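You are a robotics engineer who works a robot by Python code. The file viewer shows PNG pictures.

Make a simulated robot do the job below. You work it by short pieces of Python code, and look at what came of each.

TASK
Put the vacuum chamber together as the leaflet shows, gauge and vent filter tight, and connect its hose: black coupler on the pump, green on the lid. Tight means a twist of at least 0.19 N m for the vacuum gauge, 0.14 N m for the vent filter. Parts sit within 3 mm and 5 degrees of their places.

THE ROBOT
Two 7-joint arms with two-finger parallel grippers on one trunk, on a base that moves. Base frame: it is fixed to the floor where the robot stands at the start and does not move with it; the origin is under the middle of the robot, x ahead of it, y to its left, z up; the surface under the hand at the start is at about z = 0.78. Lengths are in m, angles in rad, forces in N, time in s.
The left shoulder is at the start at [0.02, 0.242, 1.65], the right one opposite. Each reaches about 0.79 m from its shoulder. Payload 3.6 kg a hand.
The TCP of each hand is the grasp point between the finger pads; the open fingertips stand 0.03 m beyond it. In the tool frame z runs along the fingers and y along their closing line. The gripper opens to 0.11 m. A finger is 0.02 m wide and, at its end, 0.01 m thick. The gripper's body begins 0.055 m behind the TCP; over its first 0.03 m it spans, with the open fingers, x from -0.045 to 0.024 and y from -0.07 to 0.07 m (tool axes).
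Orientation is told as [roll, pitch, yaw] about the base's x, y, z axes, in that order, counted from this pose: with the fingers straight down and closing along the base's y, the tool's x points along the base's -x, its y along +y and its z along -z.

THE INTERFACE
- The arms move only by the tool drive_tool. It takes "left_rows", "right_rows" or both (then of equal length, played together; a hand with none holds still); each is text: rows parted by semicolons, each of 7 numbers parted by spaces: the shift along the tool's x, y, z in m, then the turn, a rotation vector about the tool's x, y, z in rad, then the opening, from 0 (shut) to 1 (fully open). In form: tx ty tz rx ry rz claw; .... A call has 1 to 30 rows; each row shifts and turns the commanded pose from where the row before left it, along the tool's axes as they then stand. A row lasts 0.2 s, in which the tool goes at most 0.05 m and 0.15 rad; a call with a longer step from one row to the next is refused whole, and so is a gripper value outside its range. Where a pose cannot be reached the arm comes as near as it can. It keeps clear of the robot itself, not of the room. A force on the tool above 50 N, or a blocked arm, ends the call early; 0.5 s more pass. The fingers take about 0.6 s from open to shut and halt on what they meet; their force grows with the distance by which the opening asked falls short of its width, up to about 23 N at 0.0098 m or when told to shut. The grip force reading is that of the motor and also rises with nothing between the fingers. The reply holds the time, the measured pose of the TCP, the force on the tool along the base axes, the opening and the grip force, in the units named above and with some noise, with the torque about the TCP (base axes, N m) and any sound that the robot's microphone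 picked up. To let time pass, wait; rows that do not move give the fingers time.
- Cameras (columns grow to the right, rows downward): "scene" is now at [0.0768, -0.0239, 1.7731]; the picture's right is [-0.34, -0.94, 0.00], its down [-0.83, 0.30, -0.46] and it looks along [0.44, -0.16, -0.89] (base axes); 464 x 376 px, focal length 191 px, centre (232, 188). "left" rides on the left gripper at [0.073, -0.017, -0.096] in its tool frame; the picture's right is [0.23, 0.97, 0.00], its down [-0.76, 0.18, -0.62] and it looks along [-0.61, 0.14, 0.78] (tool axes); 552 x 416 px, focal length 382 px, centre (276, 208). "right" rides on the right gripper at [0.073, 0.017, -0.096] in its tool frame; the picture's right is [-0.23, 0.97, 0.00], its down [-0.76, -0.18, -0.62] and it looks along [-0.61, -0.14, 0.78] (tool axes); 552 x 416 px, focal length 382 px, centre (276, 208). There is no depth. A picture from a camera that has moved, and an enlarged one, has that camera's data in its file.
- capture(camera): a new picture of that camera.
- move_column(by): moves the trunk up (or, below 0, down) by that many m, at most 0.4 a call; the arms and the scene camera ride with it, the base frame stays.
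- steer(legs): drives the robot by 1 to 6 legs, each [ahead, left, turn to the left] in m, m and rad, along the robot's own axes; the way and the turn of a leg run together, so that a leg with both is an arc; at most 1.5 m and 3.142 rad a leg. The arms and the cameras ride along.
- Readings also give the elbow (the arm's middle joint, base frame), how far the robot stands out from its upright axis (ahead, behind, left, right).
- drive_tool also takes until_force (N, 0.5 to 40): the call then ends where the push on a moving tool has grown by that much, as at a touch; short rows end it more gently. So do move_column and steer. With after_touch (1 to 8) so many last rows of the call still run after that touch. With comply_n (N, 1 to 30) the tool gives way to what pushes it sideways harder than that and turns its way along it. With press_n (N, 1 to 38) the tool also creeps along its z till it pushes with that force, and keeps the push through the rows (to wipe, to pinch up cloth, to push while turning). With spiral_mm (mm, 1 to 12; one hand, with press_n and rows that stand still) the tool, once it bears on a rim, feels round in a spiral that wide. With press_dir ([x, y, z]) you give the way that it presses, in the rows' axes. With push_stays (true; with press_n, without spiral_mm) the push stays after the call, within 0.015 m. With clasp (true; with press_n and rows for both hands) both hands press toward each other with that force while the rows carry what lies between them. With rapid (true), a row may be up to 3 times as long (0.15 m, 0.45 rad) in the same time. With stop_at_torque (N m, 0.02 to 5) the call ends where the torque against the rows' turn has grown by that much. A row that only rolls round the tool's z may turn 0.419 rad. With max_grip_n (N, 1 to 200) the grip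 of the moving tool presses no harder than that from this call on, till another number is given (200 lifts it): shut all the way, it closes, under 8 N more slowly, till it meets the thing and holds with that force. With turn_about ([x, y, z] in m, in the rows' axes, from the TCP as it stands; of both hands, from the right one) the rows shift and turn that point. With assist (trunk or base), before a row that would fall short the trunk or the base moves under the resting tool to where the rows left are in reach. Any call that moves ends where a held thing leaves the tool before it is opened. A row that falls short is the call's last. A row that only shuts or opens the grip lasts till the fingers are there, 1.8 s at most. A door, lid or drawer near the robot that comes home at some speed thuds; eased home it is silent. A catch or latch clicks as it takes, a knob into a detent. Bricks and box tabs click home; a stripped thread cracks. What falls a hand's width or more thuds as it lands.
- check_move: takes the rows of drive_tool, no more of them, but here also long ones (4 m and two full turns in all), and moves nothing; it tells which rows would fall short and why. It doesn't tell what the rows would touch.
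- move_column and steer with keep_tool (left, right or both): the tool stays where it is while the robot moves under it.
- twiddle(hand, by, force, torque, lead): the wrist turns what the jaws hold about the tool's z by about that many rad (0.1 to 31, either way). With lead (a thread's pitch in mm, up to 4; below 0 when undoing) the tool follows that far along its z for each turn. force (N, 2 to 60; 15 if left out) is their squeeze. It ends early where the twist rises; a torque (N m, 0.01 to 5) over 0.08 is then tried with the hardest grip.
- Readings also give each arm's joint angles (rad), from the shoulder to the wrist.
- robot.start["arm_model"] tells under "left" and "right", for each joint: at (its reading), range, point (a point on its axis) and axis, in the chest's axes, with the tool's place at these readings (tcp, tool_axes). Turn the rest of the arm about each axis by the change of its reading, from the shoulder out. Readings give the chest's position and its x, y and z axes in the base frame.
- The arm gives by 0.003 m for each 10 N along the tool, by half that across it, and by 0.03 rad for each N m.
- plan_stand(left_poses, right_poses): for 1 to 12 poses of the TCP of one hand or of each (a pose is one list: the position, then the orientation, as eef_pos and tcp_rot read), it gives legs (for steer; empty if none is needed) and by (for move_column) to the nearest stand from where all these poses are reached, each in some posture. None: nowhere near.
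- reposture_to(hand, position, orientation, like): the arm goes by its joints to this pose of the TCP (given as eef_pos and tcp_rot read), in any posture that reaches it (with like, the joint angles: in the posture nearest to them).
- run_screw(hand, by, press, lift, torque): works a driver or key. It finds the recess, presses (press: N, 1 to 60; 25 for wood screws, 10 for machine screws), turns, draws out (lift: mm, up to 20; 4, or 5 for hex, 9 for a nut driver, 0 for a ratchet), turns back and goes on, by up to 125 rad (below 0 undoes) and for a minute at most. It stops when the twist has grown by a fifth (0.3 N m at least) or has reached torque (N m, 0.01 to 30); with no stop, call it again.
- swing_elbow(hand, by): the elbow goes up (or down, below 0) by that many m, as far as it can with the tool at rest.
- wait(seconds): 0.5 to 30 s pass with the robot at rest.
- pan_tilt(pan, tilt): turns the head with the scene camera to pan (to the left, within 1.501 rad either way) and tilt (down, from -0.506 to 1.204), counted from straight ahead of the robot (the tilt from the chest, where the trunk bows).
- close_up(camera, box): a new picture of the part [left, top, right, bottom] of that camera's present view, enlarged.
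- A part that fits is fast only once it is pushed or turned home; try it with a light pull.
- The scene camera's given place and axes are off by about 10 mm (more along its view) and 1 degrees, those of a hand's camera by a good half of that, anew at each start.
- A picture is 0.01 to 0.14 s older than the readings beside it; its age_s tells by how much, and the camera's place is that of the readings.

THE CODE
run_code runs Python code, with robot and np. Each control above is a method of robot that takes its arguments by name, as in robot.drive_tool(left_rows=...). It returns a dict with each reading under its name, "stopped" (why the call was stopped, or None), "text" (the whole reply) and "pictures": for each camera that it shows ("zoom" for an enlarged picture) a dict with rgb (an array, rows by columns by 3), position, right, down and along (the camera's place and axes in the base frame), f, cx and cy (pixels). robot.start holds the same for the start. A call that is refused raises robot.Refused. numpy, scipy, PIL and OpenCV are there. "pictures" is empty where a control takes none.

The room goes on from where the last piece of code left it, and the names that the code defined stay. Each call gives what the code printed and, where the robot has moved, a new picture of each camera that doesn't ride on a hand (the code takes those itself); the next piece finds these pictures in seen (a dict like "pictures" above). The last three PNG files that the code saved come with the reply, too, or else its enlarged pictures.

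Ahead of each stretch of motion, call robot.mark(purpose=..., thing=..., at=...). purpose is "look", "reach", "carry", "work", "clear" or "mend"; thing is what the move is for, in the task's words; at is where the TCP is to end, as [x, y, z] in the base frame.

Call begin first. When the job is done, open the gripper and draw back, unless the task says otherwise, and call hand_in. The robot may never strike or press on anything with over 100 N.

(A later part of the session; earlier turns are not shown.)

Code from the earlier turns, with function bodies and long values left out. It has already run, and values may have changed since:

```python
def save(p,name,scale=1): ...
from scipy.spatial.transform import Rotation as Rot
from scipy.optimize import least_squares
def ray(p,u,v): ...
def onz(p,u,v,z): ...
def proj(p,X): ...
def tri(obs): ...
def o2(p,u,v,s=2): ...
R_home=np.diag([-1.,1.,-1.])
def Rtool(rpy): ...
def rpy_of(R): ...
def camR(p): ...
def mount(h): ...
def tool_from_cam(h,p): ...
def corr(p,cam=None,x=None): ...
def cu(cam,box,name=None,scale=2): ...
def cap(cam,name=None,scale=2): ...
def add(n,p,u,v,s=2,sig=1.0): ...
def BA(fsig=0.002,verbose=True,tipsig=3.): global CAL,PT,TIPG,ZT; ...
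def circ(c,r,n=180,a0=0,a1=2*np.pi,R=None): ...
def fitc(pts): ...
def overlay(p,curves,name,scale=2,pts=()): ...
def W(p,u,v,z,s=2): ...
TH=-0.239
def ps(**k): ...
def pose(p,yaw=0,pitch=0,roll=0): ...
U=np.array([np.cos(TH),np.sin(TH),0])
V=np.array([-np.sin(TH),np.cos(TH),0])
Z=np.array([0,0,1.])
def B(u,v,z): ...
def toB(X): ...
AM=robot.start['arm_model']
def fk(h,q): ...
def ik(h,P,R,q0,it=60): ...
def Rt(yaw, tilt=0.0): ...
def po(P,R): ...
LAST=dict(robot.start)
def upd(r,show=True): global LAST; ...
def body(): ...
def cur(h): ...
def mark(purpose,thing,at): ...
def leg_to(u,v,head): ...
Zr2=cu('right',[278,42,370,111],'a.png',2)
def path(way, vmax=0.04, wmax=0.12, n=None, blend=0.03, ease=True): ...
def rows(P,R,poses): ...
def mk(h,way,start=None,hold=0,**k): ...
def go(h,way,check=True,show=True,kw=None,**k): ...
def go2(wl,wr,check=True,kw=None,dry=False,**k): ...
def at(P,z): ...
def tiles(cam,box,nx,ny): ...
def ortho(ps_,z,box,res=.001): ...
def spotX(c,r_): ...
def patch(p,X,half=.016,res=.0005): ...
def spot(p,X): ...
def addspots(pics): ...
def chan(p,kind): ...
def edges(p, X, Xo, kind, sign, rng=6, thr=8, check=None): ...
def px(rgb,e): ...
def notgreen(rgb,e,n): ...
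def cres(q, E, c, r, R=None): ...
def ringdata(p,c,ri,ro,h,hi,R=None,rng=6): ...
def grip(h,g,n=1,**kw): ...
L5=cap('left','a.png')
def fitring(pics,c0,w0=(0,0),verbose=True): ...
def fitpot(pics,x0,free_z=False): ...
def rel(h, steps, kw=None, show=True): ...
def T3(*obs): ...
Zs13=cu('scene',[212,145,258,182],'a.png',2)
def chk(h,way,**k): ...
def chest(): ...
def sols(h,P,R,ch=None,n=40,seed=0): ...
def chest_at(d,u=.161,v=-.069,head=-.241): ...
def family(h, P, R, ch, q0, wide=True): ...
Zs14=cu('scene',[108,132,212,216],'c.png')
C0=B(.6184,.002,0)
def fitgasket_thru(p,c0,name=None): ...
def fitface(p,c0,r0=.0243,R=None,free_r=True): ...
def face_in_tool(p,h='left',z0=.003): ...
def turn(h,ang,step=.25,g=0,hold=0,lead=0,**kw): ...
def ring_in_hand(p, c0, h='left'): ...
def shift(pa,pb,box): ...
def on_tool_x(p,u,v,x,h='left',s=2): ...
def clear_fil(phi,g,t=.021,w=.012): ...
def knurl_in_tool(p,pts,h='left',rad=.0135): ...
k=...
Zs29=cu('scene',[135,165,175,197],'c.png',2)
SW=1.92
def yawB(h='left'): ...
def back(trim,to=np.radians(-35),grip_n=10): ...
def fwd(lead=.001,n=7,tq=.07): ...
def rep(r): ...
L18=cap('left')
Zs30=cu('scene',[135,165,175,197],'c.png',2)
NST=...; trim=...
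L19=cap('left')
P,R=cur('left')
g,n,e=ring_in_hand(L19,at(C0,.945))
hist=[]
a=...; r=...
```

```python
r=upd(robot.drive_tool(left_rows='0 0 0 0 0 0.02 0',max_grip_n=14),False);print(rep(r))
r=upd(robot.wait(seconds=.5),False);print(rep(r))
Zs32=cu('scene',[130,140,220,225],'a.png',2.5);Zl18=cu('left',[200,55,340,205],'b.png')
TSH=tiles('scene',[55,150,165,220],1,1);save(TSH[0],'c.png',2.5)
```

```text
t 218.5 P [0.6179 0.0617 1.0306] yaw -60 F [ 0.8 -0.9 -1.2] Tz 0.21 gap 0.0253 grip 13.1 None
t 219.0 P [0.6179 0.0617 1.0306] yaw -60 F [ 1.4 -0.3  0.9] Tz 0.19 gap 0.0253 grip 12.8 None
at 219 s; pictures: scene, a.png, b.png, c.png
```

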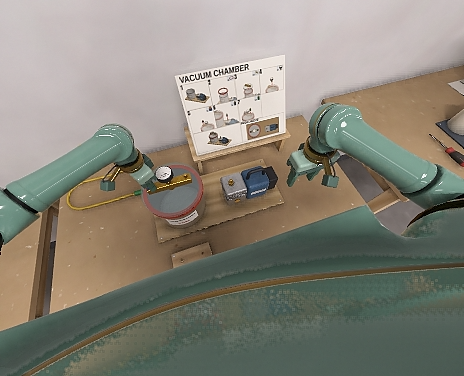

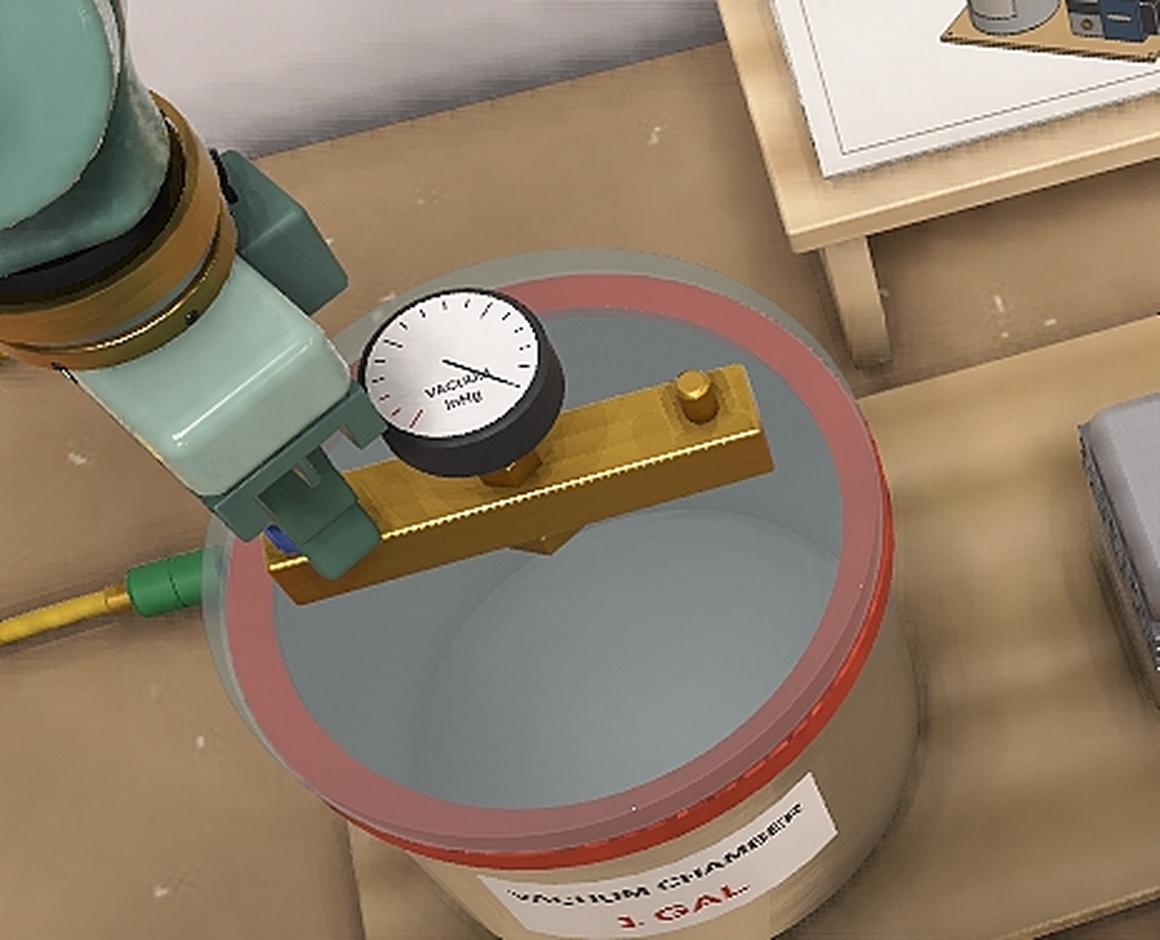

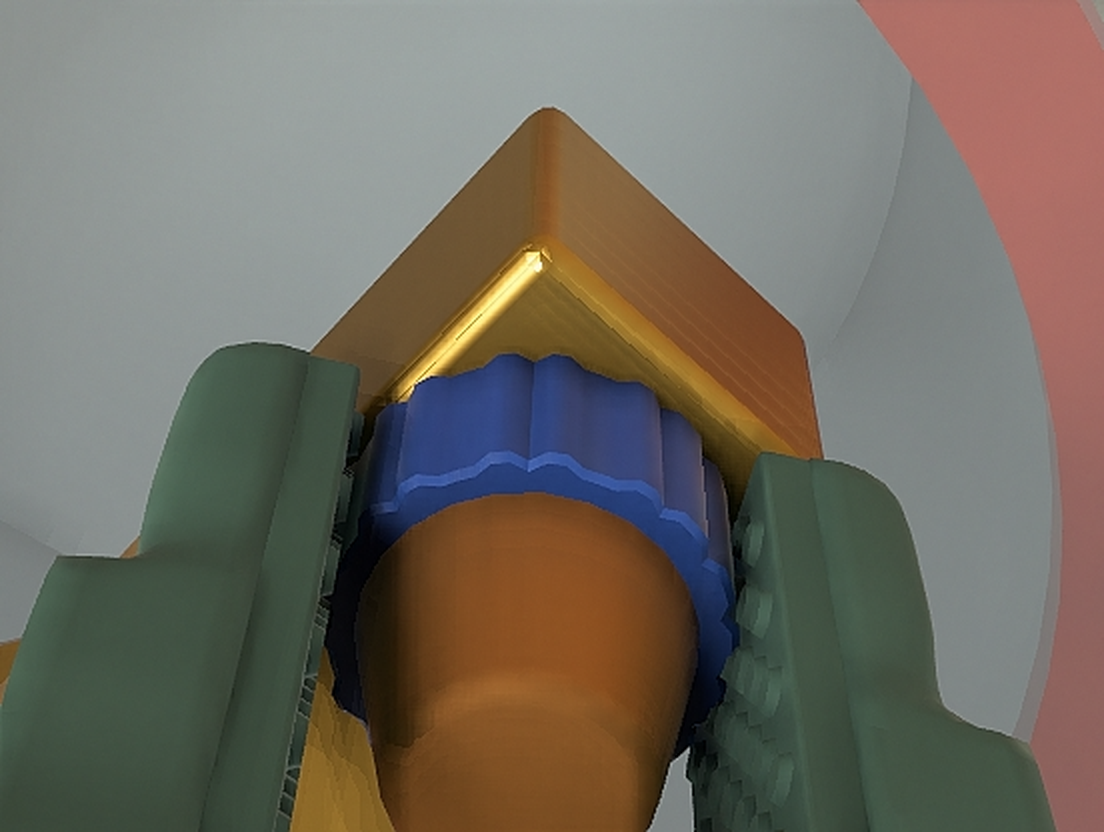

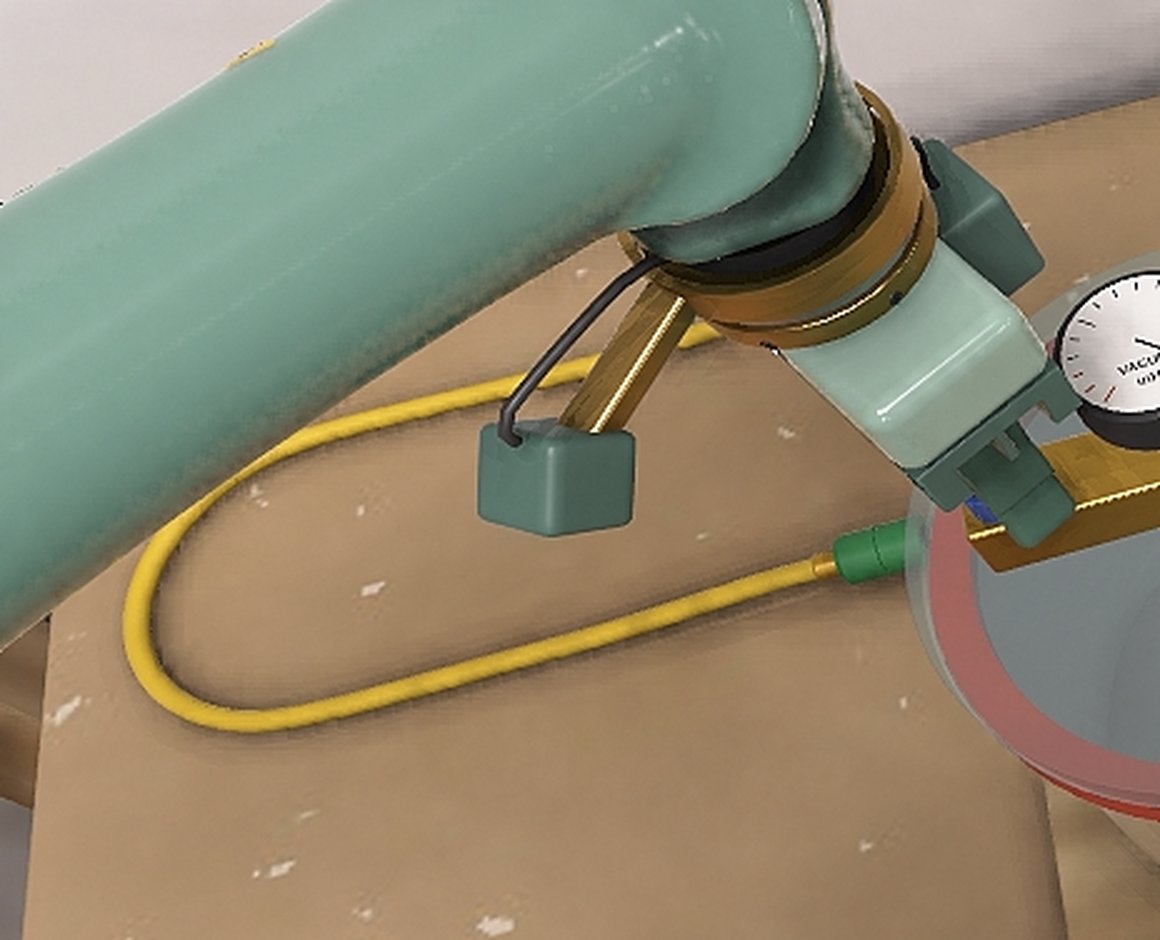

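```python
def cpl(p,pts,zc=.7895): return [toB(W(p,u,v,zc)) for u,v in pts]
print('L5 green',cpl(L5,[(84,289),(171,304),(128,273),(122,320)]));print('L5 black',cpl(L5,[(119,495),(189,505),(155,482),(151,518)]))
for p,n in ((Zs14,'scene'),): print(cpl(p,[(72,196),(157,178),(108,163),(116,210)]))
NIP=T3((Zr2,578,527,2),(Zs13,432,355,2))
print('pump nipple',toB(NIP[0]),NIP[1],'hex',[(toB(X),e) for X,e in [T3((Zr2,537,297,2),(Zs13,455,466,2)),T3((Zr2,519,230,2),(Zs13,453,520,2))]])
def cpose(c,a,w,beta,cam_low=True,d=.026):
    # tool pose holding a coupler: c grasp point, a mouth direction, w side the fingers point to
    z=np.cos(beta)*a+np.sin(beta)*w;x=(np.sin(beta)*a-np.cos(beta)*w)*(1 if cam_low else -1)
    return c-z*d,np.c_[x,np.cross(z,x),z]
def wdir(deg): return B(np.cos(np.radians(deg)),np.sin(np.radians(deg)),0)
BLK=B(.885,.176,.7895);GRN=B(.744,.178,.7895);PN=B(.601,-.214,.922);LN=B(.6195,-.0575,1.0125)
for beta in (45,60):
  for cl in (True,False):
    b=np.radians(beta);print(beta,cl)
    ps(left_poses=[po(*cpose(BLK,-V,-Z,b,cl)),po(*cpose(GRN,-V,-Z,b,cl)),po(*cpose(PN+Z*.01,-Z,wdir(-15),b,cl)),po(*cpose(LN+Z*.01,-Z,wdir(0),b,cl))])
```

```text
L5 green [array([0.7445, 0.155 , 0.7895]), array([0.7438, 0.1941, 0.7895]), array([0.7311, 0.1761, 0.7895]), array([0.7584, 0.1703, 0.7895])]
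L5 black [array([0.8835, 0.1541, 0.7895]), array([0.883 , 0.1931, 0.7895]), array([0.8679, 0.1755, 0.7895]), array([0.8995, 0.1703, 0.7895])]
[array([0.8865, 0.1949, 0.7895]), array([0.8849, 0.1572, 0.7895]), array([0.9011, 0.1781, 0.7895]), array([0.8718, 0.1763, 0.7895])]
pump nipple [ 0.6008 -0.2136  0.9262] [0.2 0.2] hex [(array([ 0.589 , -0.2136,  0.9123]), array([0.1, 0.1])), (array([ 0.5892, -0.2135,  0.8967]), array([0.2, 0.2]))]
45 True
legs: [[0.0, 0.15, 0.0], [0.0, 0.0, -0.524]]
by: -0.3
45 False
legs: [[0.0, 0.15, 0.0], [0.0, 0.0, -0.524]]
by: -0.3
60 True
legs: [[0.0, 0.225, 0.0], [0.0, 0.0, -1.047]]
by: -0.3
60 False
legs: [[0.0, 0.15, 0.0], [0.0, 0.0, -0.524]]
by: -0.3
at 219 s; pictures: scene
```

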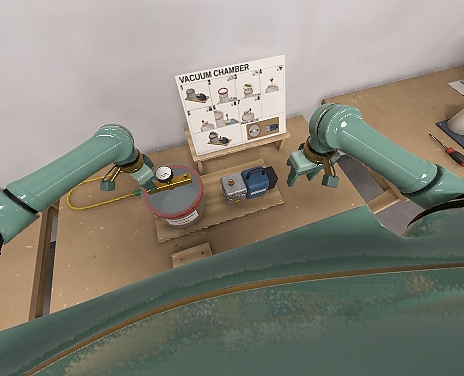

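```python
def chest_at(d,u=.161,v=-.069,head=-.241):
    th=1.53*d**3;Rz=Rot.from_euler('z',head).as_matrix()
    return B(u,v,1.65-d)+Rz@np.array([.35*th,0,0]),Rz@Rot.from_euler('y',th).as_matrix()
BLK=B(.884,.175,.790);GRN=B(.744,.175,.790);PN=B(.6008,-.2136,.926)
def best(h,P,R,ch,n=14,branch=None):
    rg=np.array(AM[h]['range']);S=sols(h,P,R,ch,n=n)
    S=[s for s in S if branch is None or np.sign(s[0][5])==branch]
    if not S: return None
    return max(S,key=lambda s:min((s[0]-rg[:,0]).min(),(rg[:,1]-s[0]).min()))
for (d,u,v,hd) in ((.513,.16,.08,-30),(.513,.18,.10,-45),(.513,.18,.14,-60)):
  ch=chest_at(d,u,v,TH+np.radians(hd));print('stand',d,u,v,hd,'shoulder',toB(ch[0]+ch[1]@[.0195,.2417,0]))
  for beta,cl in ((45,True),(45,False)):
    b=np.radians(beta);print(' beta',beta,cl)
    for nm,pz in (('blk',cpose(BLK,-V,-Z,b,cl)),('grn',cpose(GRN,-V,-Z,b,cl)),('pump',cpose(PN+Z*.004,-Z,wdir(-15),b,cl)),('lid',cpose(LN+Z*.004,-Z,wdir(0),b,cl))):
        s=best('left',*pz,ch,branch=-1);print('   ',nm,None if s is None else (np.round(s[0],2),np.round(s[1],2)))
```

```text
stand 0.513 0.16 0.08 -30 shoulder [0.36   0.2436 1.133 ]
 beta 45 True
    blk (array([ 0.87,  0.93, -0.53,  0.92,  2.27, -1.54,  2.13]), array([0.6 , 0.38, 0.99]))
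    grn (array([ 0.25,  1.38, -0.49,  1.72,  2.35, -0.88,  2.08]), array([0.54, 0.49, 1.06]))
    pump (array([ 1.64,  0.01, -1.6 ,  1.74,  1.58, -2.37,  2.78]), array([0.61, 0.07, 1.09]))
    lid (array([ 1.95,  0.34, -1.59,  2.21,  2.42, -2.84, -2.74]), array([0.66, 0.16, 1.19]))
 beta 45 False
    blk (array([ 0.79,  0.63,  0.17,  0.92,  1.84, -1.97, -0.83]), array([0.59, 0.33, 0.94]))
    grn (array([ 0.11,  0.76,  0.25,  1.72,  1.99, -1.68, -0.62]), array([0.48, 0.43, 0.91]))
    pump (array([ 1.91, -0.04, -1.85,  1.74,  1.63, -2.02, -0.38]), array([0.61, 0.06, 1.17]))
    lid (array([ 2.24,  0.29, -1.85,  2.21,  2.1 , -2.21,  0.02]), array([0.63, 0.16, 1.26]))
stand 0.513 0.18 0.1 -45 shoulder [0.4155 0.2063 1.133 ]
 beta 45 True
    blk None
    grn (array([ 0.2 ,  1.87, -1.08,  1.89, -2.57, -0.57,  0.77]), array([0.64, 0.41, 1.2 ]))
    pump (array([ 0.61, -0.33, -0.61,  1.95,  0.22, -2.57,  1.72]), array([0.43, 0.03, 0.88]))
    lid (array([ 2.1 ,  0.52, -1.72,  2.41,  2.65, -2.84, -2.44]), array([0.7 , 0.11, 1.22]))
 beta 45 False
    blk (array([ 0.24,  0.75,  0.62,  1.26,  2.  , -1.98, -0.72]), array([0.6 , 0.34, 0.92]))
    grn (array([-0.27,  0.53,  0.8 ,  1.89,  2.04, -1.85, -0.58]), array([0.47, 0.4 , 0.89]))
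    pump (array([ 1.97,  0.18, -1.93,  1.95,  1.79, -2.15, -0.08]), array([0.65, 0.01, 1.18]))
    lid (array([ 2.15,  0.51, -1.77,  2.41,  2.53, -2.7 ,  0.58]), array([0.7 , 0.11, 1.23]))
stand 0.513 0.18 0.14 -60 shoulder [0.435  0.1817 1.133 ]
 beta 45 True
    blk (array([ 0.22,  1.79, -1.25,  1.33, -2.36, -1.03,  1.04]), array([0.71, 0.33, 1.17]))
    grn (array([ 0.46,  1.97, -1.64,  1.93, -2.09, -0.76,  0.42]), array([0.68, 0.35, 1.22]))
    pump (array([ 0.6 , -0.24, -0.4 ,  2.06,  0.22, -2.66,  1.75]), array([0.43, 0.02, 0.87]))
    lid None
 beta 45 False
    blk (array([-0.1 ,  0.69,  1.04,  1.33,  2.06, -2.  , -0.72]), array([0.6 , 0.34, 0.91]))
    grn (array([-0.37,  0.3 ,  1.15,  1.93,  2.1 , -1.99, -0.56]), array([0.46, 0.37, 0.88]))
    pump (array([ 2.  ,  0.43, -1.98,  2.06,  1.87, -2.24,  0.07]), array([ 0.67, -0.02,  1.19]))
    lid None
at 219 s; pictures: none, as the robot has not moved
```

```python
def probe(a,l,t,by):
    x,y,hd=LAST['robot x, y, heading'];p=toB([x+a*np.cos(hd)-l*np.sin(hd),y+a*np.sin(hd)+l*np.cos(hd),0]);d=1.65-LAST['chest position'][2]-by
    c,Rc=chest_at(d,p[0],p[1],hd+t);out={}
    for h,s in (('left',1),('right',-1)):
        L=[]
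        for q in ([1.57,0,0,.55,0,0,0],[1.0,1.45,0,.55,0,0,0],[-.2,1.3,0,.55,0,0,0],[2.7,.2,0,.55,0,0,0],[0,.3,0,.55,0,0,0],[-.9,.2,0,.55,0,0,0]):
            q=np.array(q);q[5]=-.8;P,R,_,_=fk(h,q);L.append(po(c+Rc@P,Rc@R))
        out[h+'_poses']=L
    r=robot.plan_stand(**out);print('ask',(a,l,t,by),'u %.3f'%p[0],'->',r['legs'],r['by'])
for a,l,t in ((0,.15,-.524),(0,.075,-.524),(0,.075,-.262),(.075,.075,-.524),(.15,0,0)):
    for by in (0,-.1,-.2,-.3): probe(a,l,t,by)
```

```text
ask (0, 0.15, -0.524, 0) u 0.161 -> None None
ask (0, 0.15, -0.524, -0.1) u 0.161 -> None None
ask (0, 0.15, -0.524, -0.2) u 0.161 -> None None
ask (0, 0.15, -0.524, -0.3) u 0.161 -> None None
ask (0, 0.075, -0.524, 0) u 0.161 -> None None
ask (0, 0.075, -0.524, -0.1) u 0.161 -> None None
ask (0, 0.075, -0.524, -0.2) u 0.161 -> None None
ask (0, 0.075, -0.524, -0.3) u 0.161 -> None None
ask (0, 0.075, -0.262, 0) u 0.161 -> None None
ask (0, 0.075, -0.262, -0.1) u 0.161 -> None None
ask (0, 0.075, -0.262, -0.2) u 0.161 -> None None
ask (0, 0.075, -0.262, -0.3) u 0.161 -> None None
ask (0.075, 0.075, -0.524, 0) u 0.236 -> None None
ask (0.075, 0.075, -0.524, -0.1) u 0.236 -> None None
ask (0.075, 0.075, -0.524, -0.2) u 0.236 -> None None
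ask (0.075, 0.075, -0.524, -0.3) u 0.236 -> None None
ask (0.15, 0, 0, 0) u 0.310 -> None None
ask (0.15, 0, 0, -0.1) u 0.310 -> None None
ask (0.15, 0, 0, -0.2) u 0.310 -> None None
ask (0.15, 0, 0, -0.3) u 0.310 -> None None
at 219 s; pictures: scene
```

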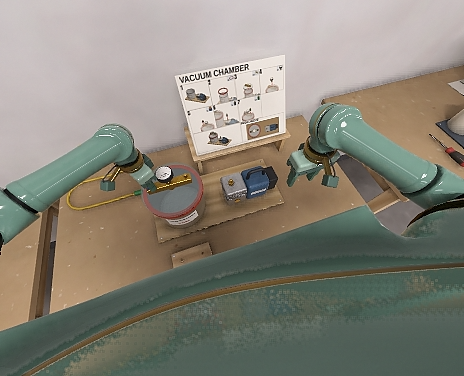

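```python
def probe(a,l,t,by,QS=([1.57,0.05,0,.6,0,-.8,0],[1.2,.8,0,.6,0,-.8,0],[2.3,.3,0,.6,0,-.8,0],[.7,.3,0,.6,0,-.8,0])):
    x,y,hd=LAST['robot x, y, heading'];p=toB([x+a*np.cos(hd)-l*np.sin(hd),y+a*np.sin(hd)+l*np.cos(hd),0]);d=1.65-LAST['chest position'][2]-by
    c,Rc=chest_at(d,p[0],p[1],hd+t);out={}
    for h,s in (('left',1),('right',-1)):
        L=[]
        for q in QS:
            q=np.array(q,float);q[0]-=.3;P,R,_,_=fk(h,q);L.append(po(c+Rc@P,Rc@R))
        out[h+'_poses']=L
    r=robot.plan_stand(**out);print('ask',(a,l,t,by),'u %.3f'%p[0],'->',r['legs'],r['by'])
probe(0,0,0,0);probe(-.15,0,0,-.1)
for a,l,t in ((0,.15,-.524),(0,.075,-.524),(0,.075,-.262),(.075,.075,-.524),(.075,0,0)):
    for by in (0,-.1,-.2,-.3): probe(a,l,t,by)
```

```text
ask (0, 0, 0, 0) u 0.160 -> None None
ask (-0.15, 0, 0, -0.1) u 0.010 -> [] -0.1
ask (0, 0.15, -0.524, 0) u 0.161 -> None None
ask (0, 0.15, -0.524, -0.1) u 0.161 -> None None
ask (0, 0.15, -0.524, -0.2) u 0.161 -> None None
ask (0, 0.15, -0.524, -0.3) u 0.161 -> None None
ask (0, 0.075, -0.524, 0) u 0.161 -> None None
ask (0, 0.075, -0.524, -0.1) u 0.161 -> None None
ask (0, 0.075, -0.524, -0.2) u 0.161 -> None None
ask (0, 0.075, -0.524, -0.3) u 0.161 -> None None
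ask (0, 0.075, -0.262, 0) u 0.161 -> None None
ask (0, 0.075, -0.262, -0.1) u 0.161 -> None None
ask (0, 0.075, -0.262, -0.2) u 0.161 -> None None
ask (0, 0.075, -0.262, -0.3) u 0.161 -> None None
ask (0.075, 0.075, -0.524, 0) u 0.236 -> None None
ask (0.075, 0.075, -0.524, -0.1) u 0.236 -> None None
ask (0.075, 0.075, -0.524, -0.2) u 0.236 -> None None
ask (0.075, 0.075, -0.524, -0.3) u 0.236 -> None None
ask (0.075, 0, 0, 0) u 0.235 -> None None
ask (0.075, 0, 0, -0.1) u 0.235 -> None None
ask (0.075, 0, 0, -0.2) u 0.235 -> None None
ask (0.075, 0, 0, -0.3) u 0.235 -> None None
at 219 s; pictures: scene
```

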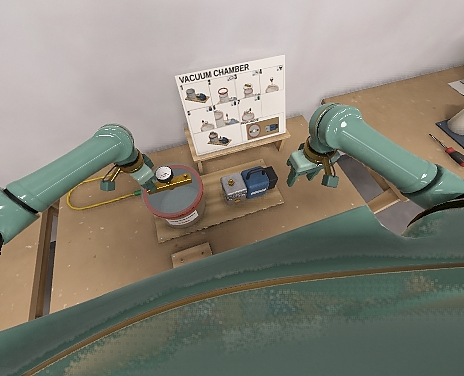

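```python
def probe(a,l,t,by,L=.588):
    x,y,hd=LAST['robot x, y, heading'];p=toB([x+a*np.cos(hd)-l*np.sin(hd),y+a*np.sin(hd)+l*np.cos(hd),0]);d=1.65-LAST['chest position'][2]-by
    c,Rc=chest_at(d,p[0],p[1],hd+t);out={}
    for h,s,azs in (('left',1,((20,-.15),(80,-.1),(40,-.45 if d<.25 else -.2),(40,.12))),('right',-1,((-45,-.1),(-100,-.1)))):
        sh=c+Rc@[.0195,.2417*s,0];Ls=[]
        for az,dz in azs:
            an=hd+t+np.radians(az);rr=np.sqrt(L**2-dz**2);w=sh+[rr*np.cos(an),rr*np.sin(an),dz]
            R=Rot.from_euler('z',an).as_matrix()@Rot.from_euler('y',-.2).as_matrix()@R_home
            Ls.append(po(w+R[:,2]*.19,R))
        out[h+'_poses']=Ls
    r=robot.plan_stand(**out);print('ask',(a,l,t,by),'u %.3f'%p[0],'->',r['legs'],r['by'])
probe(0,0,0,0);probe(-.15,0,0,-.1)
for a,l,t in ((0,.15,-.524),(0,.075,-.524),(.075,.075,-.524),(.075,0,0)):
    for by in (0,-.1,-.2,-.3): probe(a,l,t,by)
```

```text
ask (0, 0, 0, 0) u 0.160 -> None None
ask (-0.15, 0, 0, -0.1) u 0.010 -> None None
ask (0, 0.15, -0.524, 0) u 0.161 -> None None
ask (0, 0.15, -0.524, -0.1) u 0.161 -> None None
ask (0, 0.15, -0.524, -0.2) u 0.161 -> None None
ask (0, 0.15, -0.524, -0.3) u 0.161 -> None None
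ask (0, 0.075, -0.524, 0) u 0.161 -> None None
ask (0, 0.075, -0.524, -0.1) u 0.161 -> None None
ask (0, 0.075, -0.524, -0.2) u 0.161 -> None None
ask (0, 0.075, -0.524, -0.3) u 0.161 -> None None
ask (0.075, 0.075, -0.524, 0) u 0.236 -> None None
ask (0.075, 0.075, -0.524, -0.1) u 0.236 -> None None
ask (0.075, 0.075, -0.524, -0.2) u 0.236 -> None None
ask (0.075, 0.075, -0.524, -0.3) u 0.236 -> None None
ask (0.075, 0, 0, 0) u 0.235 -> None None
ask (0.075, 0, 0, -0.1) u 0.235 -> None None
ask (0.075, 0, 0, -0.2) u 0.235 -> None None
ask (0.075, 0, 0, -0.3) u 0.235 -> None None
at 219 s; pictures: scene
```

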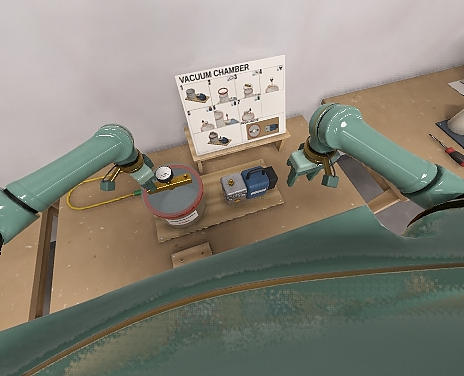

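```python
c,Rc=chest()
def wpose(sh,an,dz,L,tilt=0):
    rr=np.sqrt(L**2-dz**2);w=sh+[rr*np.cos(an),rr*np.sin(an),dz];R=Rot.from_euler('z',an).as_matrix()@Rot.from_euler('y',-tilt).as_matrix()@R_home
    return po(w+R[:,2]*.19,R)
for L in (.56,.575,.585,.595):
    print(L,[(lambda r:(r['legs'],r['by']))(robot.plan_stand(left_poses=[wpose(c+Rc@[.0195,.2417,0],TH+np.radians(az),dz,L)])) for az,dz in ((20,-.15),(80,-.1),(40,-.4),(40,.12))],
      [(lambda r:(r['legs'],r['by']))(robot.plan_stand(right_poses=[wpose(c+Rc@[.0195,-.2417,0],TH+np.radians(az),dz,L)])) for az,dz in ((-45,-.1),(-100,-.1))])
```

```text
0.56 [([[0.0, 0.0, -0.262]], -0.1), ([[0.0, 0.075, 0.0]], -0.1), ([], -0.1), ([[0.0, 0.15, 0.0]], 0.0)] [([[0.0, -0.15, 0.0]], 0.0), ([[-0.075, -0.075, 0.0]], 0.0)]
0.575 [([[0.0, 0.0, -0.262]], -0.2), ([[0.0, 0.15, 0.0]], 0.0), ([], -0.2), ([[0.0, 0.225, 0.0]], 0.0)] [([[0.0, -0.15, 0.0]], 0.0), ([[0.0, -0.15, 0.0]], 0.0)]
0.585 [([[0.0, 0.075, 0.0], [0.0, 0.0, -0.262]], -0.1), ([[0.0, 0.15, 0.0]], 0.0), ([], -0.2), ([[0.0, 0.225, 0.0]], 0.0)] [([[0.0, -0.15, 0.0]], -0.1), ([[0.0, -0.15, 0.0]], 0.0)]
0.595 [([[0.0, 0.075, 0.0], [0.0, 0.0, -0.262]], -0.2), ([[0.0, 0.15, 0.0]], 0.0), ([], -0.2), ([[0.0, 0.15, 0.0], [0.0, 0.0, -0.262]], 0.0)] [([[0.0, -0.15, 0.0]], -0.1), ([[0.0, -0.15, 0.0]], 0.0)]
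at 219 s; pictures: scene
```

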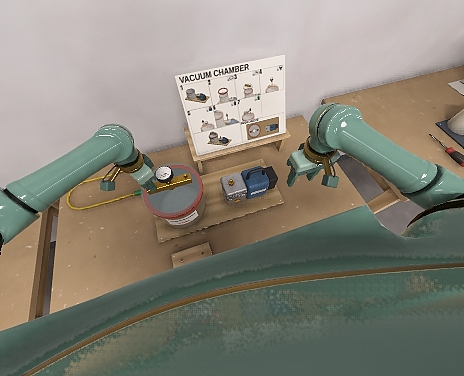

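```python
for z in (1.25,1.15,1.05):
    for u,v in ((.76,.2),(.80,.2),(.84,.2),(.80,.05),(.86,.1)):
        r=robot.plan_stand(left_poses=[po(B(u,v,z),Rt(0))]);print(z,u,v,r['legs'],r['by'])
```

```text
1.25 0.76 0.2 [[0.0, 0.0, -0.524]] 0.0
1.25 0.8 0.2 [[0.0, 0.0, -0.524]] 0.0
1.25 0.84 0.2 [[0.0, 0.0, -1.047]] 0.0
1.25 0.8 0.05 [[0.0, 0.0, -0.524]] 0.0
1.25 0.86 0.1 [[0.0, 0.0, -1.047]] 0.0
1.15 0.76 0.2 [[0.0, 0.0, -0.524]] 0.0
1.15 0.8 0.2 [[0.0, 0.0, -0.524]] -0.1
1.15 0.84 0.2 [[0.0, 0.075, 0.0], [0.0, 0.0, -1.047]] 0.0
1.15 0.8 0.05 [[0.0, 0.0, -0.524]] -0.2
1.15 0.86 0.1 [[0.0, 0.0, -1.047]] -0.1
1.05 0.76 0.2 [[0.0, 0.0, -0.262]] -0.2
1.05 0.8 0.2 [[0.0, 0.0, -0.524]] -0.2
1.05 0.84 0.2 [[0.0, 0.0, -1.047]] -0.2
1.05 0.8 0.05 [[0.0, 0.0, -0.524]] -0.2
1.05 0.86 0.1 [[0.0, 0.0, -1.047]] -0.2
at 219 s; pictures: scene
```

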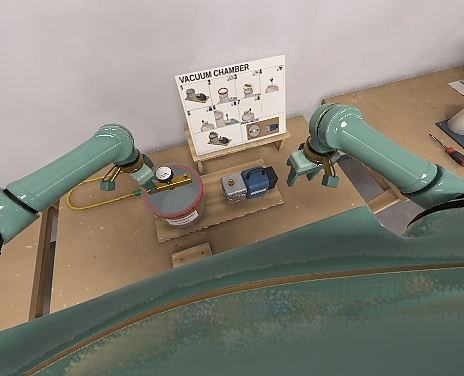

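```python
BETA=np.radians(60)
PB,RBk=cpose(BLK,-V,-Z,BETA,False,d=.0254)
P,R=cur('left')
mark('clear','vent filter',P+Z*.05)
r=rel('left',[(Z*0,None,.31),(Z*.012,None,.31),(Z*.025,None,.31),(Z*.02+V*.004,None,.33)],kw=dict(max_grip_n=200),show=False)
mark('reach','black coupler',PB)
r=go('left',[(B(.64,.12,1.125),Rt(-1.2,.1),.4),(B(.70,.22,1.15),RBk,.42)],vmax=.04)
Zs33=cu('scene',[130,140,220,225],'a.png',2.5)
lg=leg_to(.163,.05,TH+np.radians(-35));print(lg)
r=upd(robot.steer(legs=[lg],keep_tool='left'));body()
```

```text
8 rows
t 223.3 stopped: None
   left joints allow a turn about the tool's z of : [2.269, -4.014]
left B [0.7022 0.2203 1.1502] rpy [ 0.    -0.518 -1.812] F(B) [-0.2  0.   0.1] T [0.017 0.014 0.01 ] gap 0.0455 grip 0.0 q [1.03, 0.681, -0.88, 1.056, 2.128, -1.82, -0.789] elb [0.4132 0.3502 1.3184]
[-0.03367891903581042, 0.11514694592265577, -0.6048652381980153]
t 228.7 stopped: None
left B [0.7018 0.2191 1.1482] rpy [ 0.    -0.52  -1.808] F(B) [-0.   0.1  0.8] T [ 0.005  0.022 -0.02 ] gap 0.0455 grip 0.0 q [0.326, 1.684, -0.812, 1.854, 2.283, -0.853, -0.848] elb [0.5084 0.4794 1.4552]
right B [ 0.2255 -0.3721  1.099 ] rpy [ 0.    -0.003 -0.845] F(B) [ 1.3 -0.1 -1.1] T [0.036 0.019 0.   ] gap 0.0549 grip 0.0 q [0.065, 0.901, -0.311, 2.258, 1.733, -2.292, 1.562] elb [-0.0597 -0.3841  1.2368]
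trunk travel left (down, up) [-0.549, 0.214]
robot x, y, heading [0.1677, 0.0106, -0.838]
stands out [0.388, 0.291, 0.619, 0.559]
chest position [0.1725, 0.0033, 1.4354]
chest axes [[0.6648, -0.7468, -0.0155], [0.7469, 0.6649, 0.0003], [0.0101, -0.0118, 0.9999]]
head pan, tilt [-0.344, 1.089]
chest B [0.1668 0.044  1.4354]
at 229 s; pictures: scene, a.png
```

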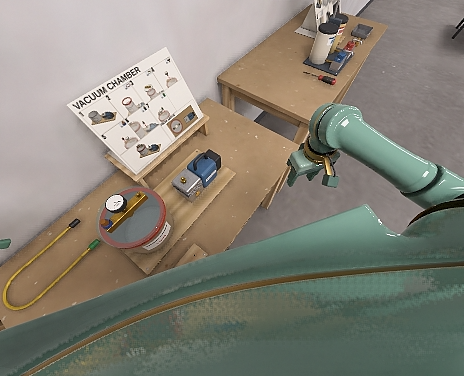

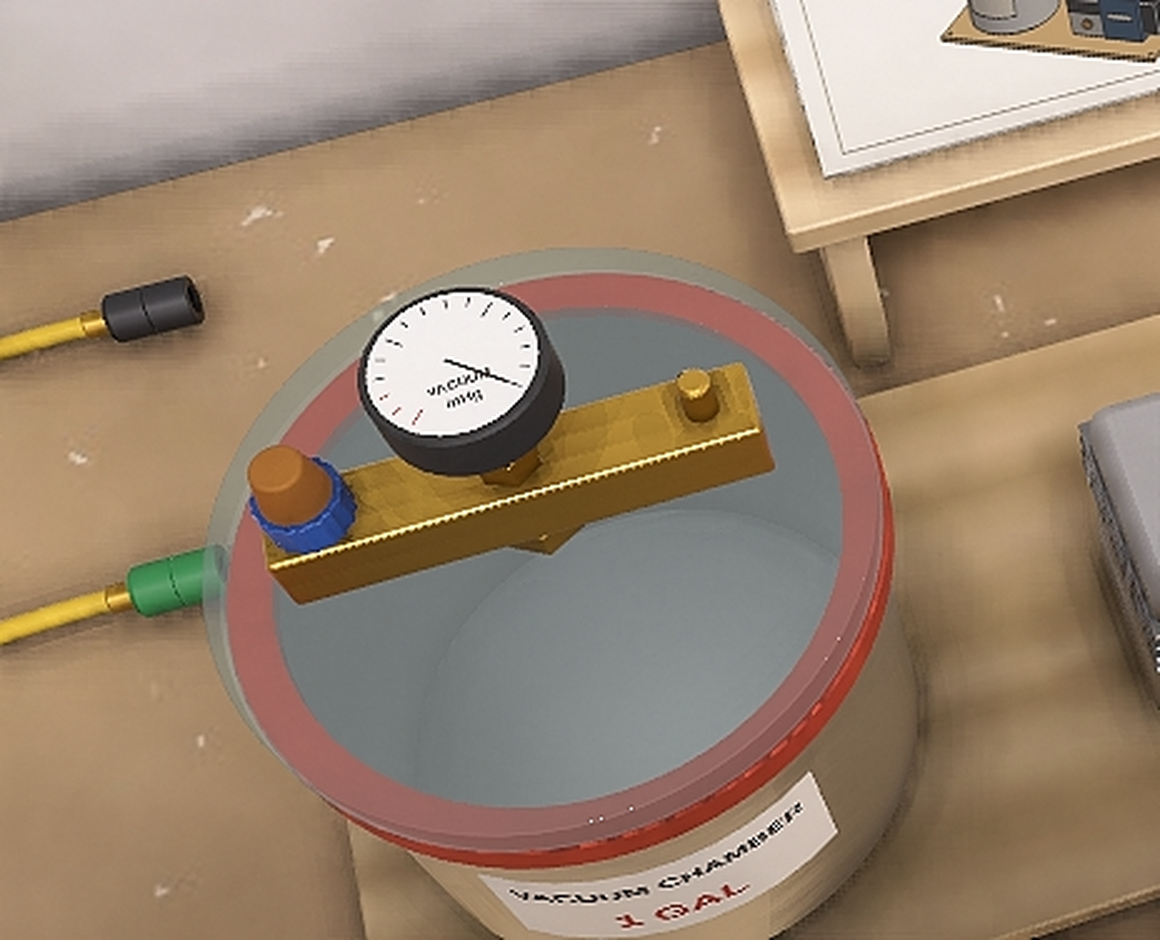

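```python
TS5=tiles('scene',[0,160,230,320],2,1)
r=upd(robot.move_column(by=-.255));body()
r=upd(robot.pan_tilt(pan=.45,tilt=.85),False)
r=go('left',[(PB-RBk[:,2]*.075-U*.03,RBk,.42),(PB-RBk[:,2]*.04,RBk,.42)],vmax=.04,blend=.02)
L20=cap('left','a.png');Zl19=cu('left',[200,60,360,180],'b.png');print(toB(cur('left')[0]),toB(PB))
```

```text
t 232.3 stopped: None
left B [0.6997 0.22   0.8947] rpy [ 0.    -0.52  -1.808] F(B) [ 0.6 -0.4  0. ] T [ 0.022 -0.005 -0.03 ] gap 0.0455 grip 0.1 q [0.52, 1.848, -1.019, 1.99, 2.391, -0.679, -1.052] elb [0.5284 0.4596 1.2424]
right B [ 0.2262 -0.3729  0.8464] rpy [-0.002 -0.005 -0.845] F(B) [ 0.1 -0.8  0.3] T [ 0.012 -0.007 -0.01 ] gap 0.0549 grip 0.1 q [0.408, 1.307, -0.773, 2.419, 1.548, -1.742, 1.555] elb [-0.0449 -0.4601  1.0845]
trunk travel left (down, up) [-0.294, 0.469]
robot x, y, heading [0.1676, 0.0106, -0.838]
stands out [0.387, 0.291, 0.615, 0.608]
chest position [0.2055, -0.0322, 1.1823]
chest axes [[0.6573, -0.7381, -0.1524], [0.7468, 0.6651, -0.0001], [0.1014, -0.1137, 0.9883]]
head pan, tilt [-0.344, 1.089]
chest B [0.2073 0.0174 1.1823]
7 rows
t 235.7 stopped: None
   left joints allow a turn about the tool's z of : [2.094, -4.189]
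left B [0.8842 0.2072 0.8465] rpy [-0.004 -0.522 -1.81 ] F(B) [-0.2 -0.5 -0.3] T [-0.019 -0.005 -0.03 ] gap 0.0455 grip 0.0 q [0.841, 1.127, -0.745, 0.967, 2.244, -1.478, -0.96] elb [0.6076 0.3649 1.0756]
[0.8834 0.2069 0.846 ] [0.884  0.1877 0.812 ]
at 236 s; pictures: scene, a.png, b.png
```

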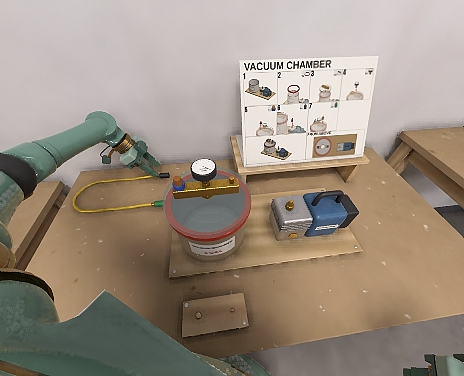

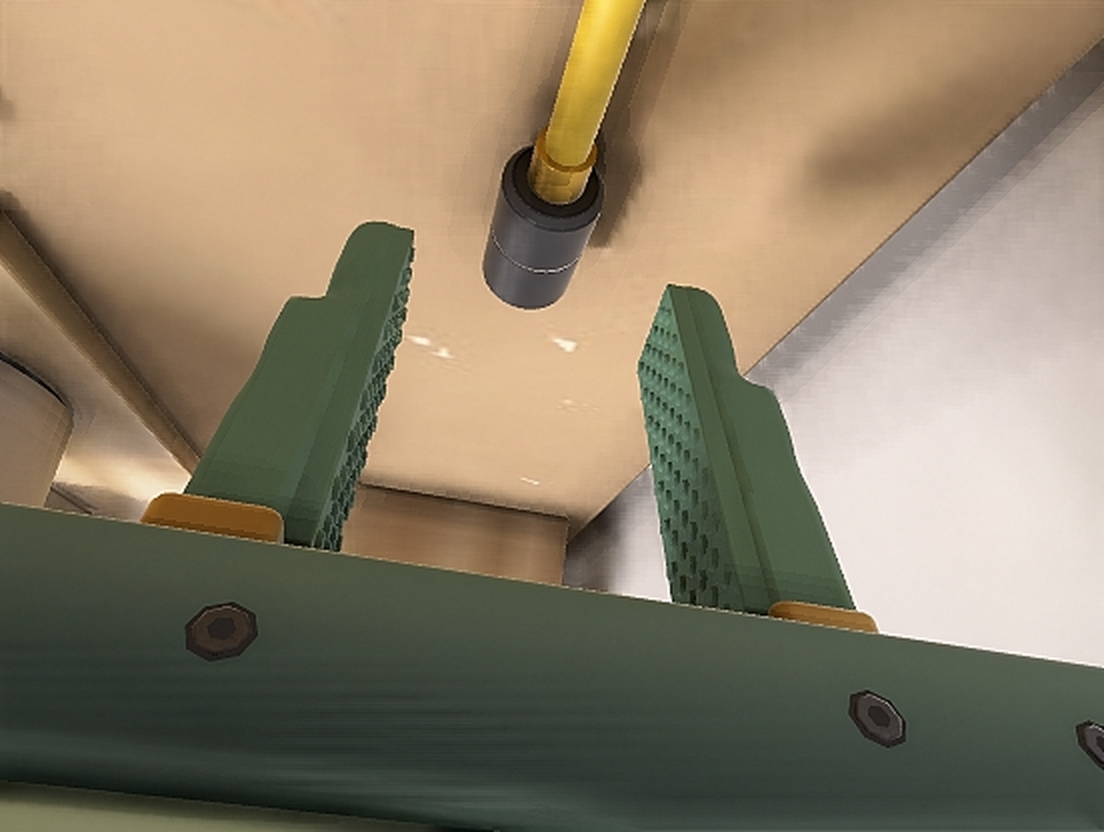

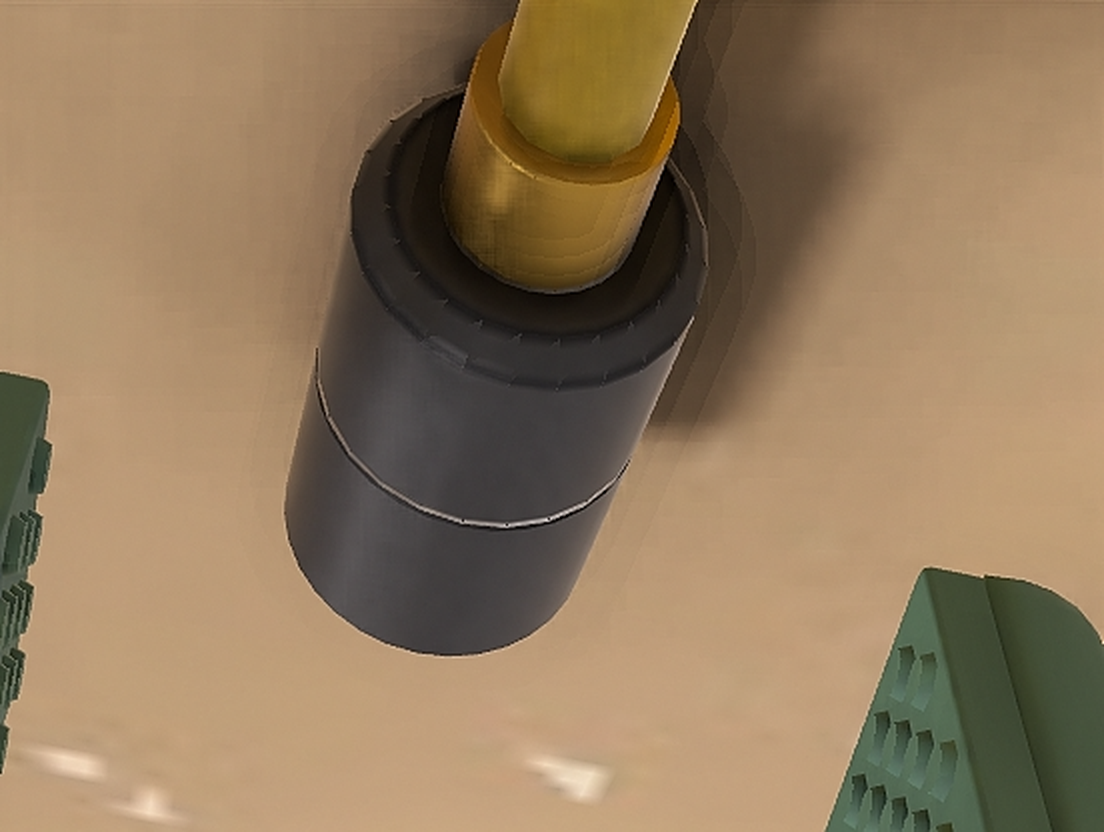

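```python
def frame(a):
    a=a/np.linalg.norm(a);x=np.cross(a,[.3,.5,.8]);x/=np.linalg.norm(x);return np.c_[x,np.cross(a,x),a]
def side_res(q,E,m,a,r):
    d=q['along']+np.outer((E[:,0]-q['cx'])/q['f'],q['right'])+np.outer((E[:,1]-q['cy'])/q['f'],q['down'])
    n=np.cross(d,a);n/=np.linalg.norm(n,axis=1)[:,None];return np.abs(n@(m-q['position']))-r
AR={'mouth':[(286,510),(300,572),(340,622),(390,647),(450,656),(510,642),(567,602)],
'groove':[(317,350),(325,412),(365,470),(440,516),(500,526),(570,511),(628,463)],
'shoulder':[(351,210),(365,270),(430,345),(510,382),(560,388),(640,367),(693,316),(707,255)],
'fbase':[(443,190),(460,245),(505,282),(555,293),(600,283),(630,255)],
'fend':[(470,80),(485,132),(530,170),(590,184),(640,172),(672,142),(680,110)],
'side':[(349,228),(292,470),(690,322),(575,585)]}
def cres_all(q,AR,m,a,g):
    r,s1,s2,L,rf,Lf=g;Fm=frame(a);out=[]
    for k,(s,rr) in {'mouth':(0,r),'groove':(s1,r),'shoulder':(s2,r),'fbase':(L,rf),'fend':(Lf,rf)}.items():
        if k in AR: out+=list(cres(q,np.array(AR[k])/2,m-a*s,rr,Fm))
    if 'side' in AR: out+=list(side_res(q,np.array(AR['side'])/2,m,a,r))
    return out
def f(x):
    a=B(np.sin(x[3]),-np.cos(x[3]),x[4]);a/=np.linalg.norm(a)
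    return cres_all(corr(Zl19),AR,x[:3],a,x[5:])+[x[2]-ZT-x[5],x[4]*.02]
s=least_squares(f,np.r_[B(.884,.157,.79),0,0,.012,.017,.033,.035,.006,.047]);x=s.x
print(toB(x[:3]),np.degrees(x[3:5]),x[5:],np.std(s.fun));CG=x[5:].copy();MB=x[:3].copy();AB=B(np.sin(x[3]),-np.cos(x[3]),0)
print('w/ earlier views: mouth top',T3((Zl19,450,656,2),(L5,119,495,2)))
Zs34=cu('scene',[150,160,187,190],'a.png');Zs35=cu('scene',[262,183,339,245],'b.png');Zs36=cu('scene',[160,145,260,226],'c.png',2.5)
TS6=tiles('scene',[0,120,420,350],3,2)
```

```text
[0.8843 0.1531 0.7891] [-0.6742 -0.0393] [0.011  0.018  0.0339 0.0362 0.006  0.0462] 9.890747504778115e-05
w/ earlier views: mouth top (array([ 0.8955, -0.0609,  0.7946]), array([4.9, 4.9]))
at 236 s; pictures: a.png, b.png, c.png
```

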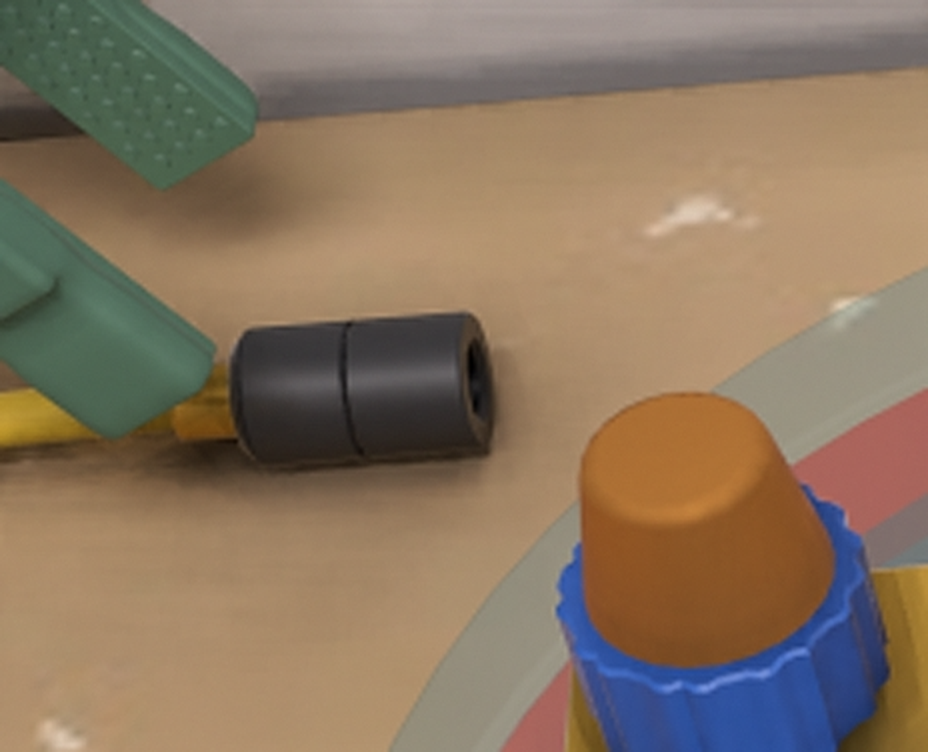

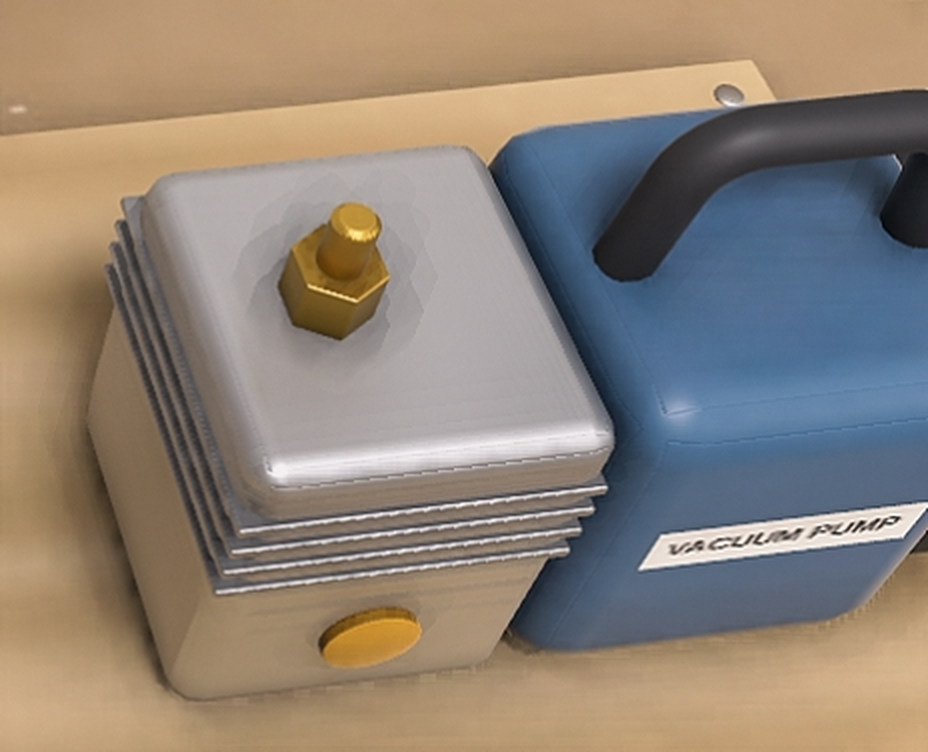

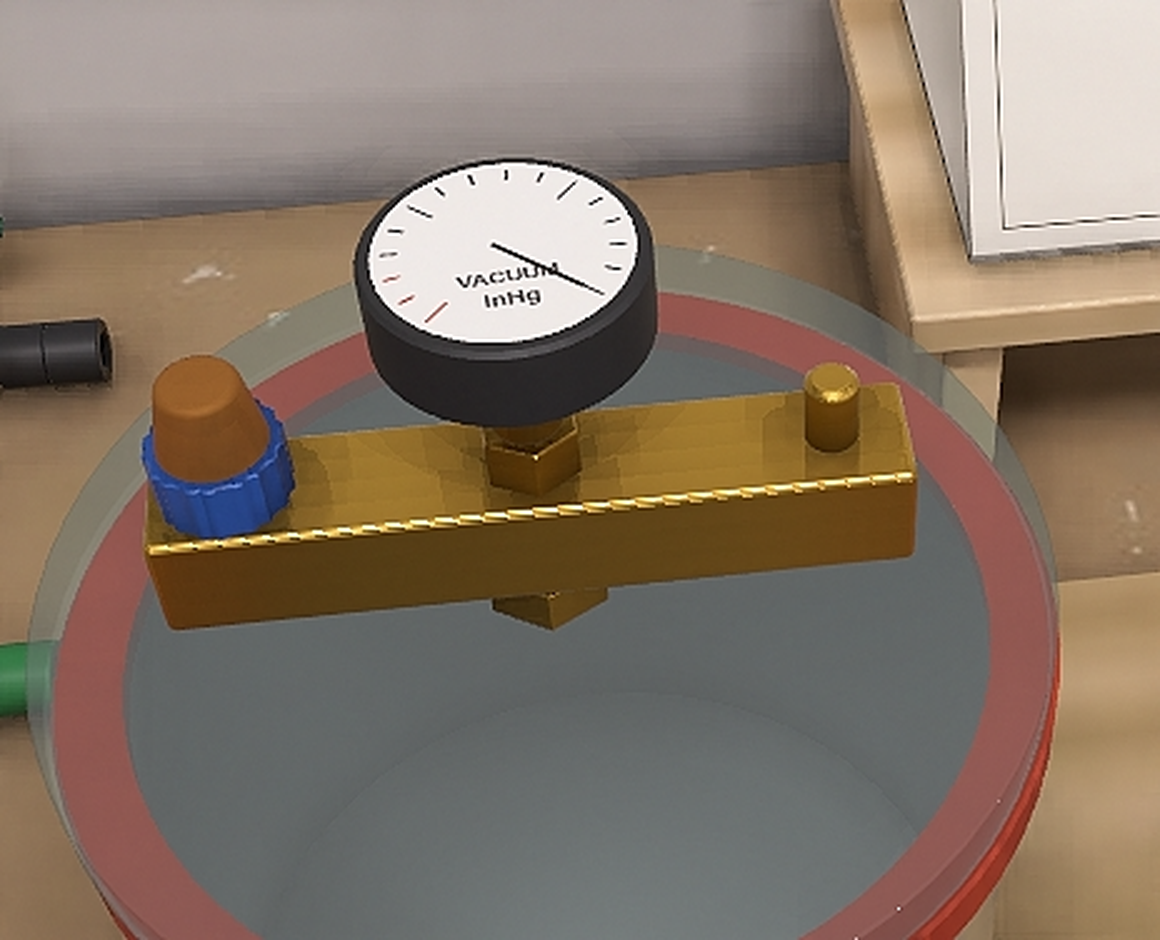

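```python
PB,RBk=cpose(MB-AB*.020+Z*.0003,AB,-Z,BETA,False,d=.0254)
r=go('left',[(PB,RBk,.34)],vmax=.012,kw=dict(until_force=5))
print(toB(cur('left')[0]),toB(PB))
Zs37=cu('scene',[145,155,182,185],'a.png')
if not r['stopped']: r=grip('left',0)
L21=cap('left','b.png');Zl20=cu('left',[190,90,370,225],'c.png')
```

```text
5 rows
t 237.9 stopped: None
   left joints allow a turn about the tool's z of : [2.094, -4.189]
left B [0.8863 0.1886 0.8111] rpy [-0.001 -0.52  -1.819] F(B) [ 0.2 -0.1  0. ] T [ 0.002 -0.01   0.   ] gap 0.0369 grip 0.7 q [0.848, 1.025, -0.75, 0.869, 2.182, -1.433, -1.023] elb [0.6132 0.3427 1.0555]
[0.8846 0.1871 0.811 ] [0.8847 0.1858 0.8114]
t 238.5 stopped: None
   left_mean force : [-0.55, 0.83, 0.87]
   right_mean force : [0.23, 0.13, -0.2]
   left joints allow a turn about the tool's z of : [2.094, -4.189]
left B [0.8866 0.1882 0.8111] rpy [-0.001 -0.52  -1.819] F(B) [-0.5  0.6  0.5] T [0.017 0.014 0.03 ] gap 0.0214 grip 22.9 q [0.852, 1.023, -0.75, 0.866, 2.182, -1.435, -1.023] elb [0.6139 0.3436 1.0537]
at 239 s; pictures: scene, a.png, b.png, c.png
```

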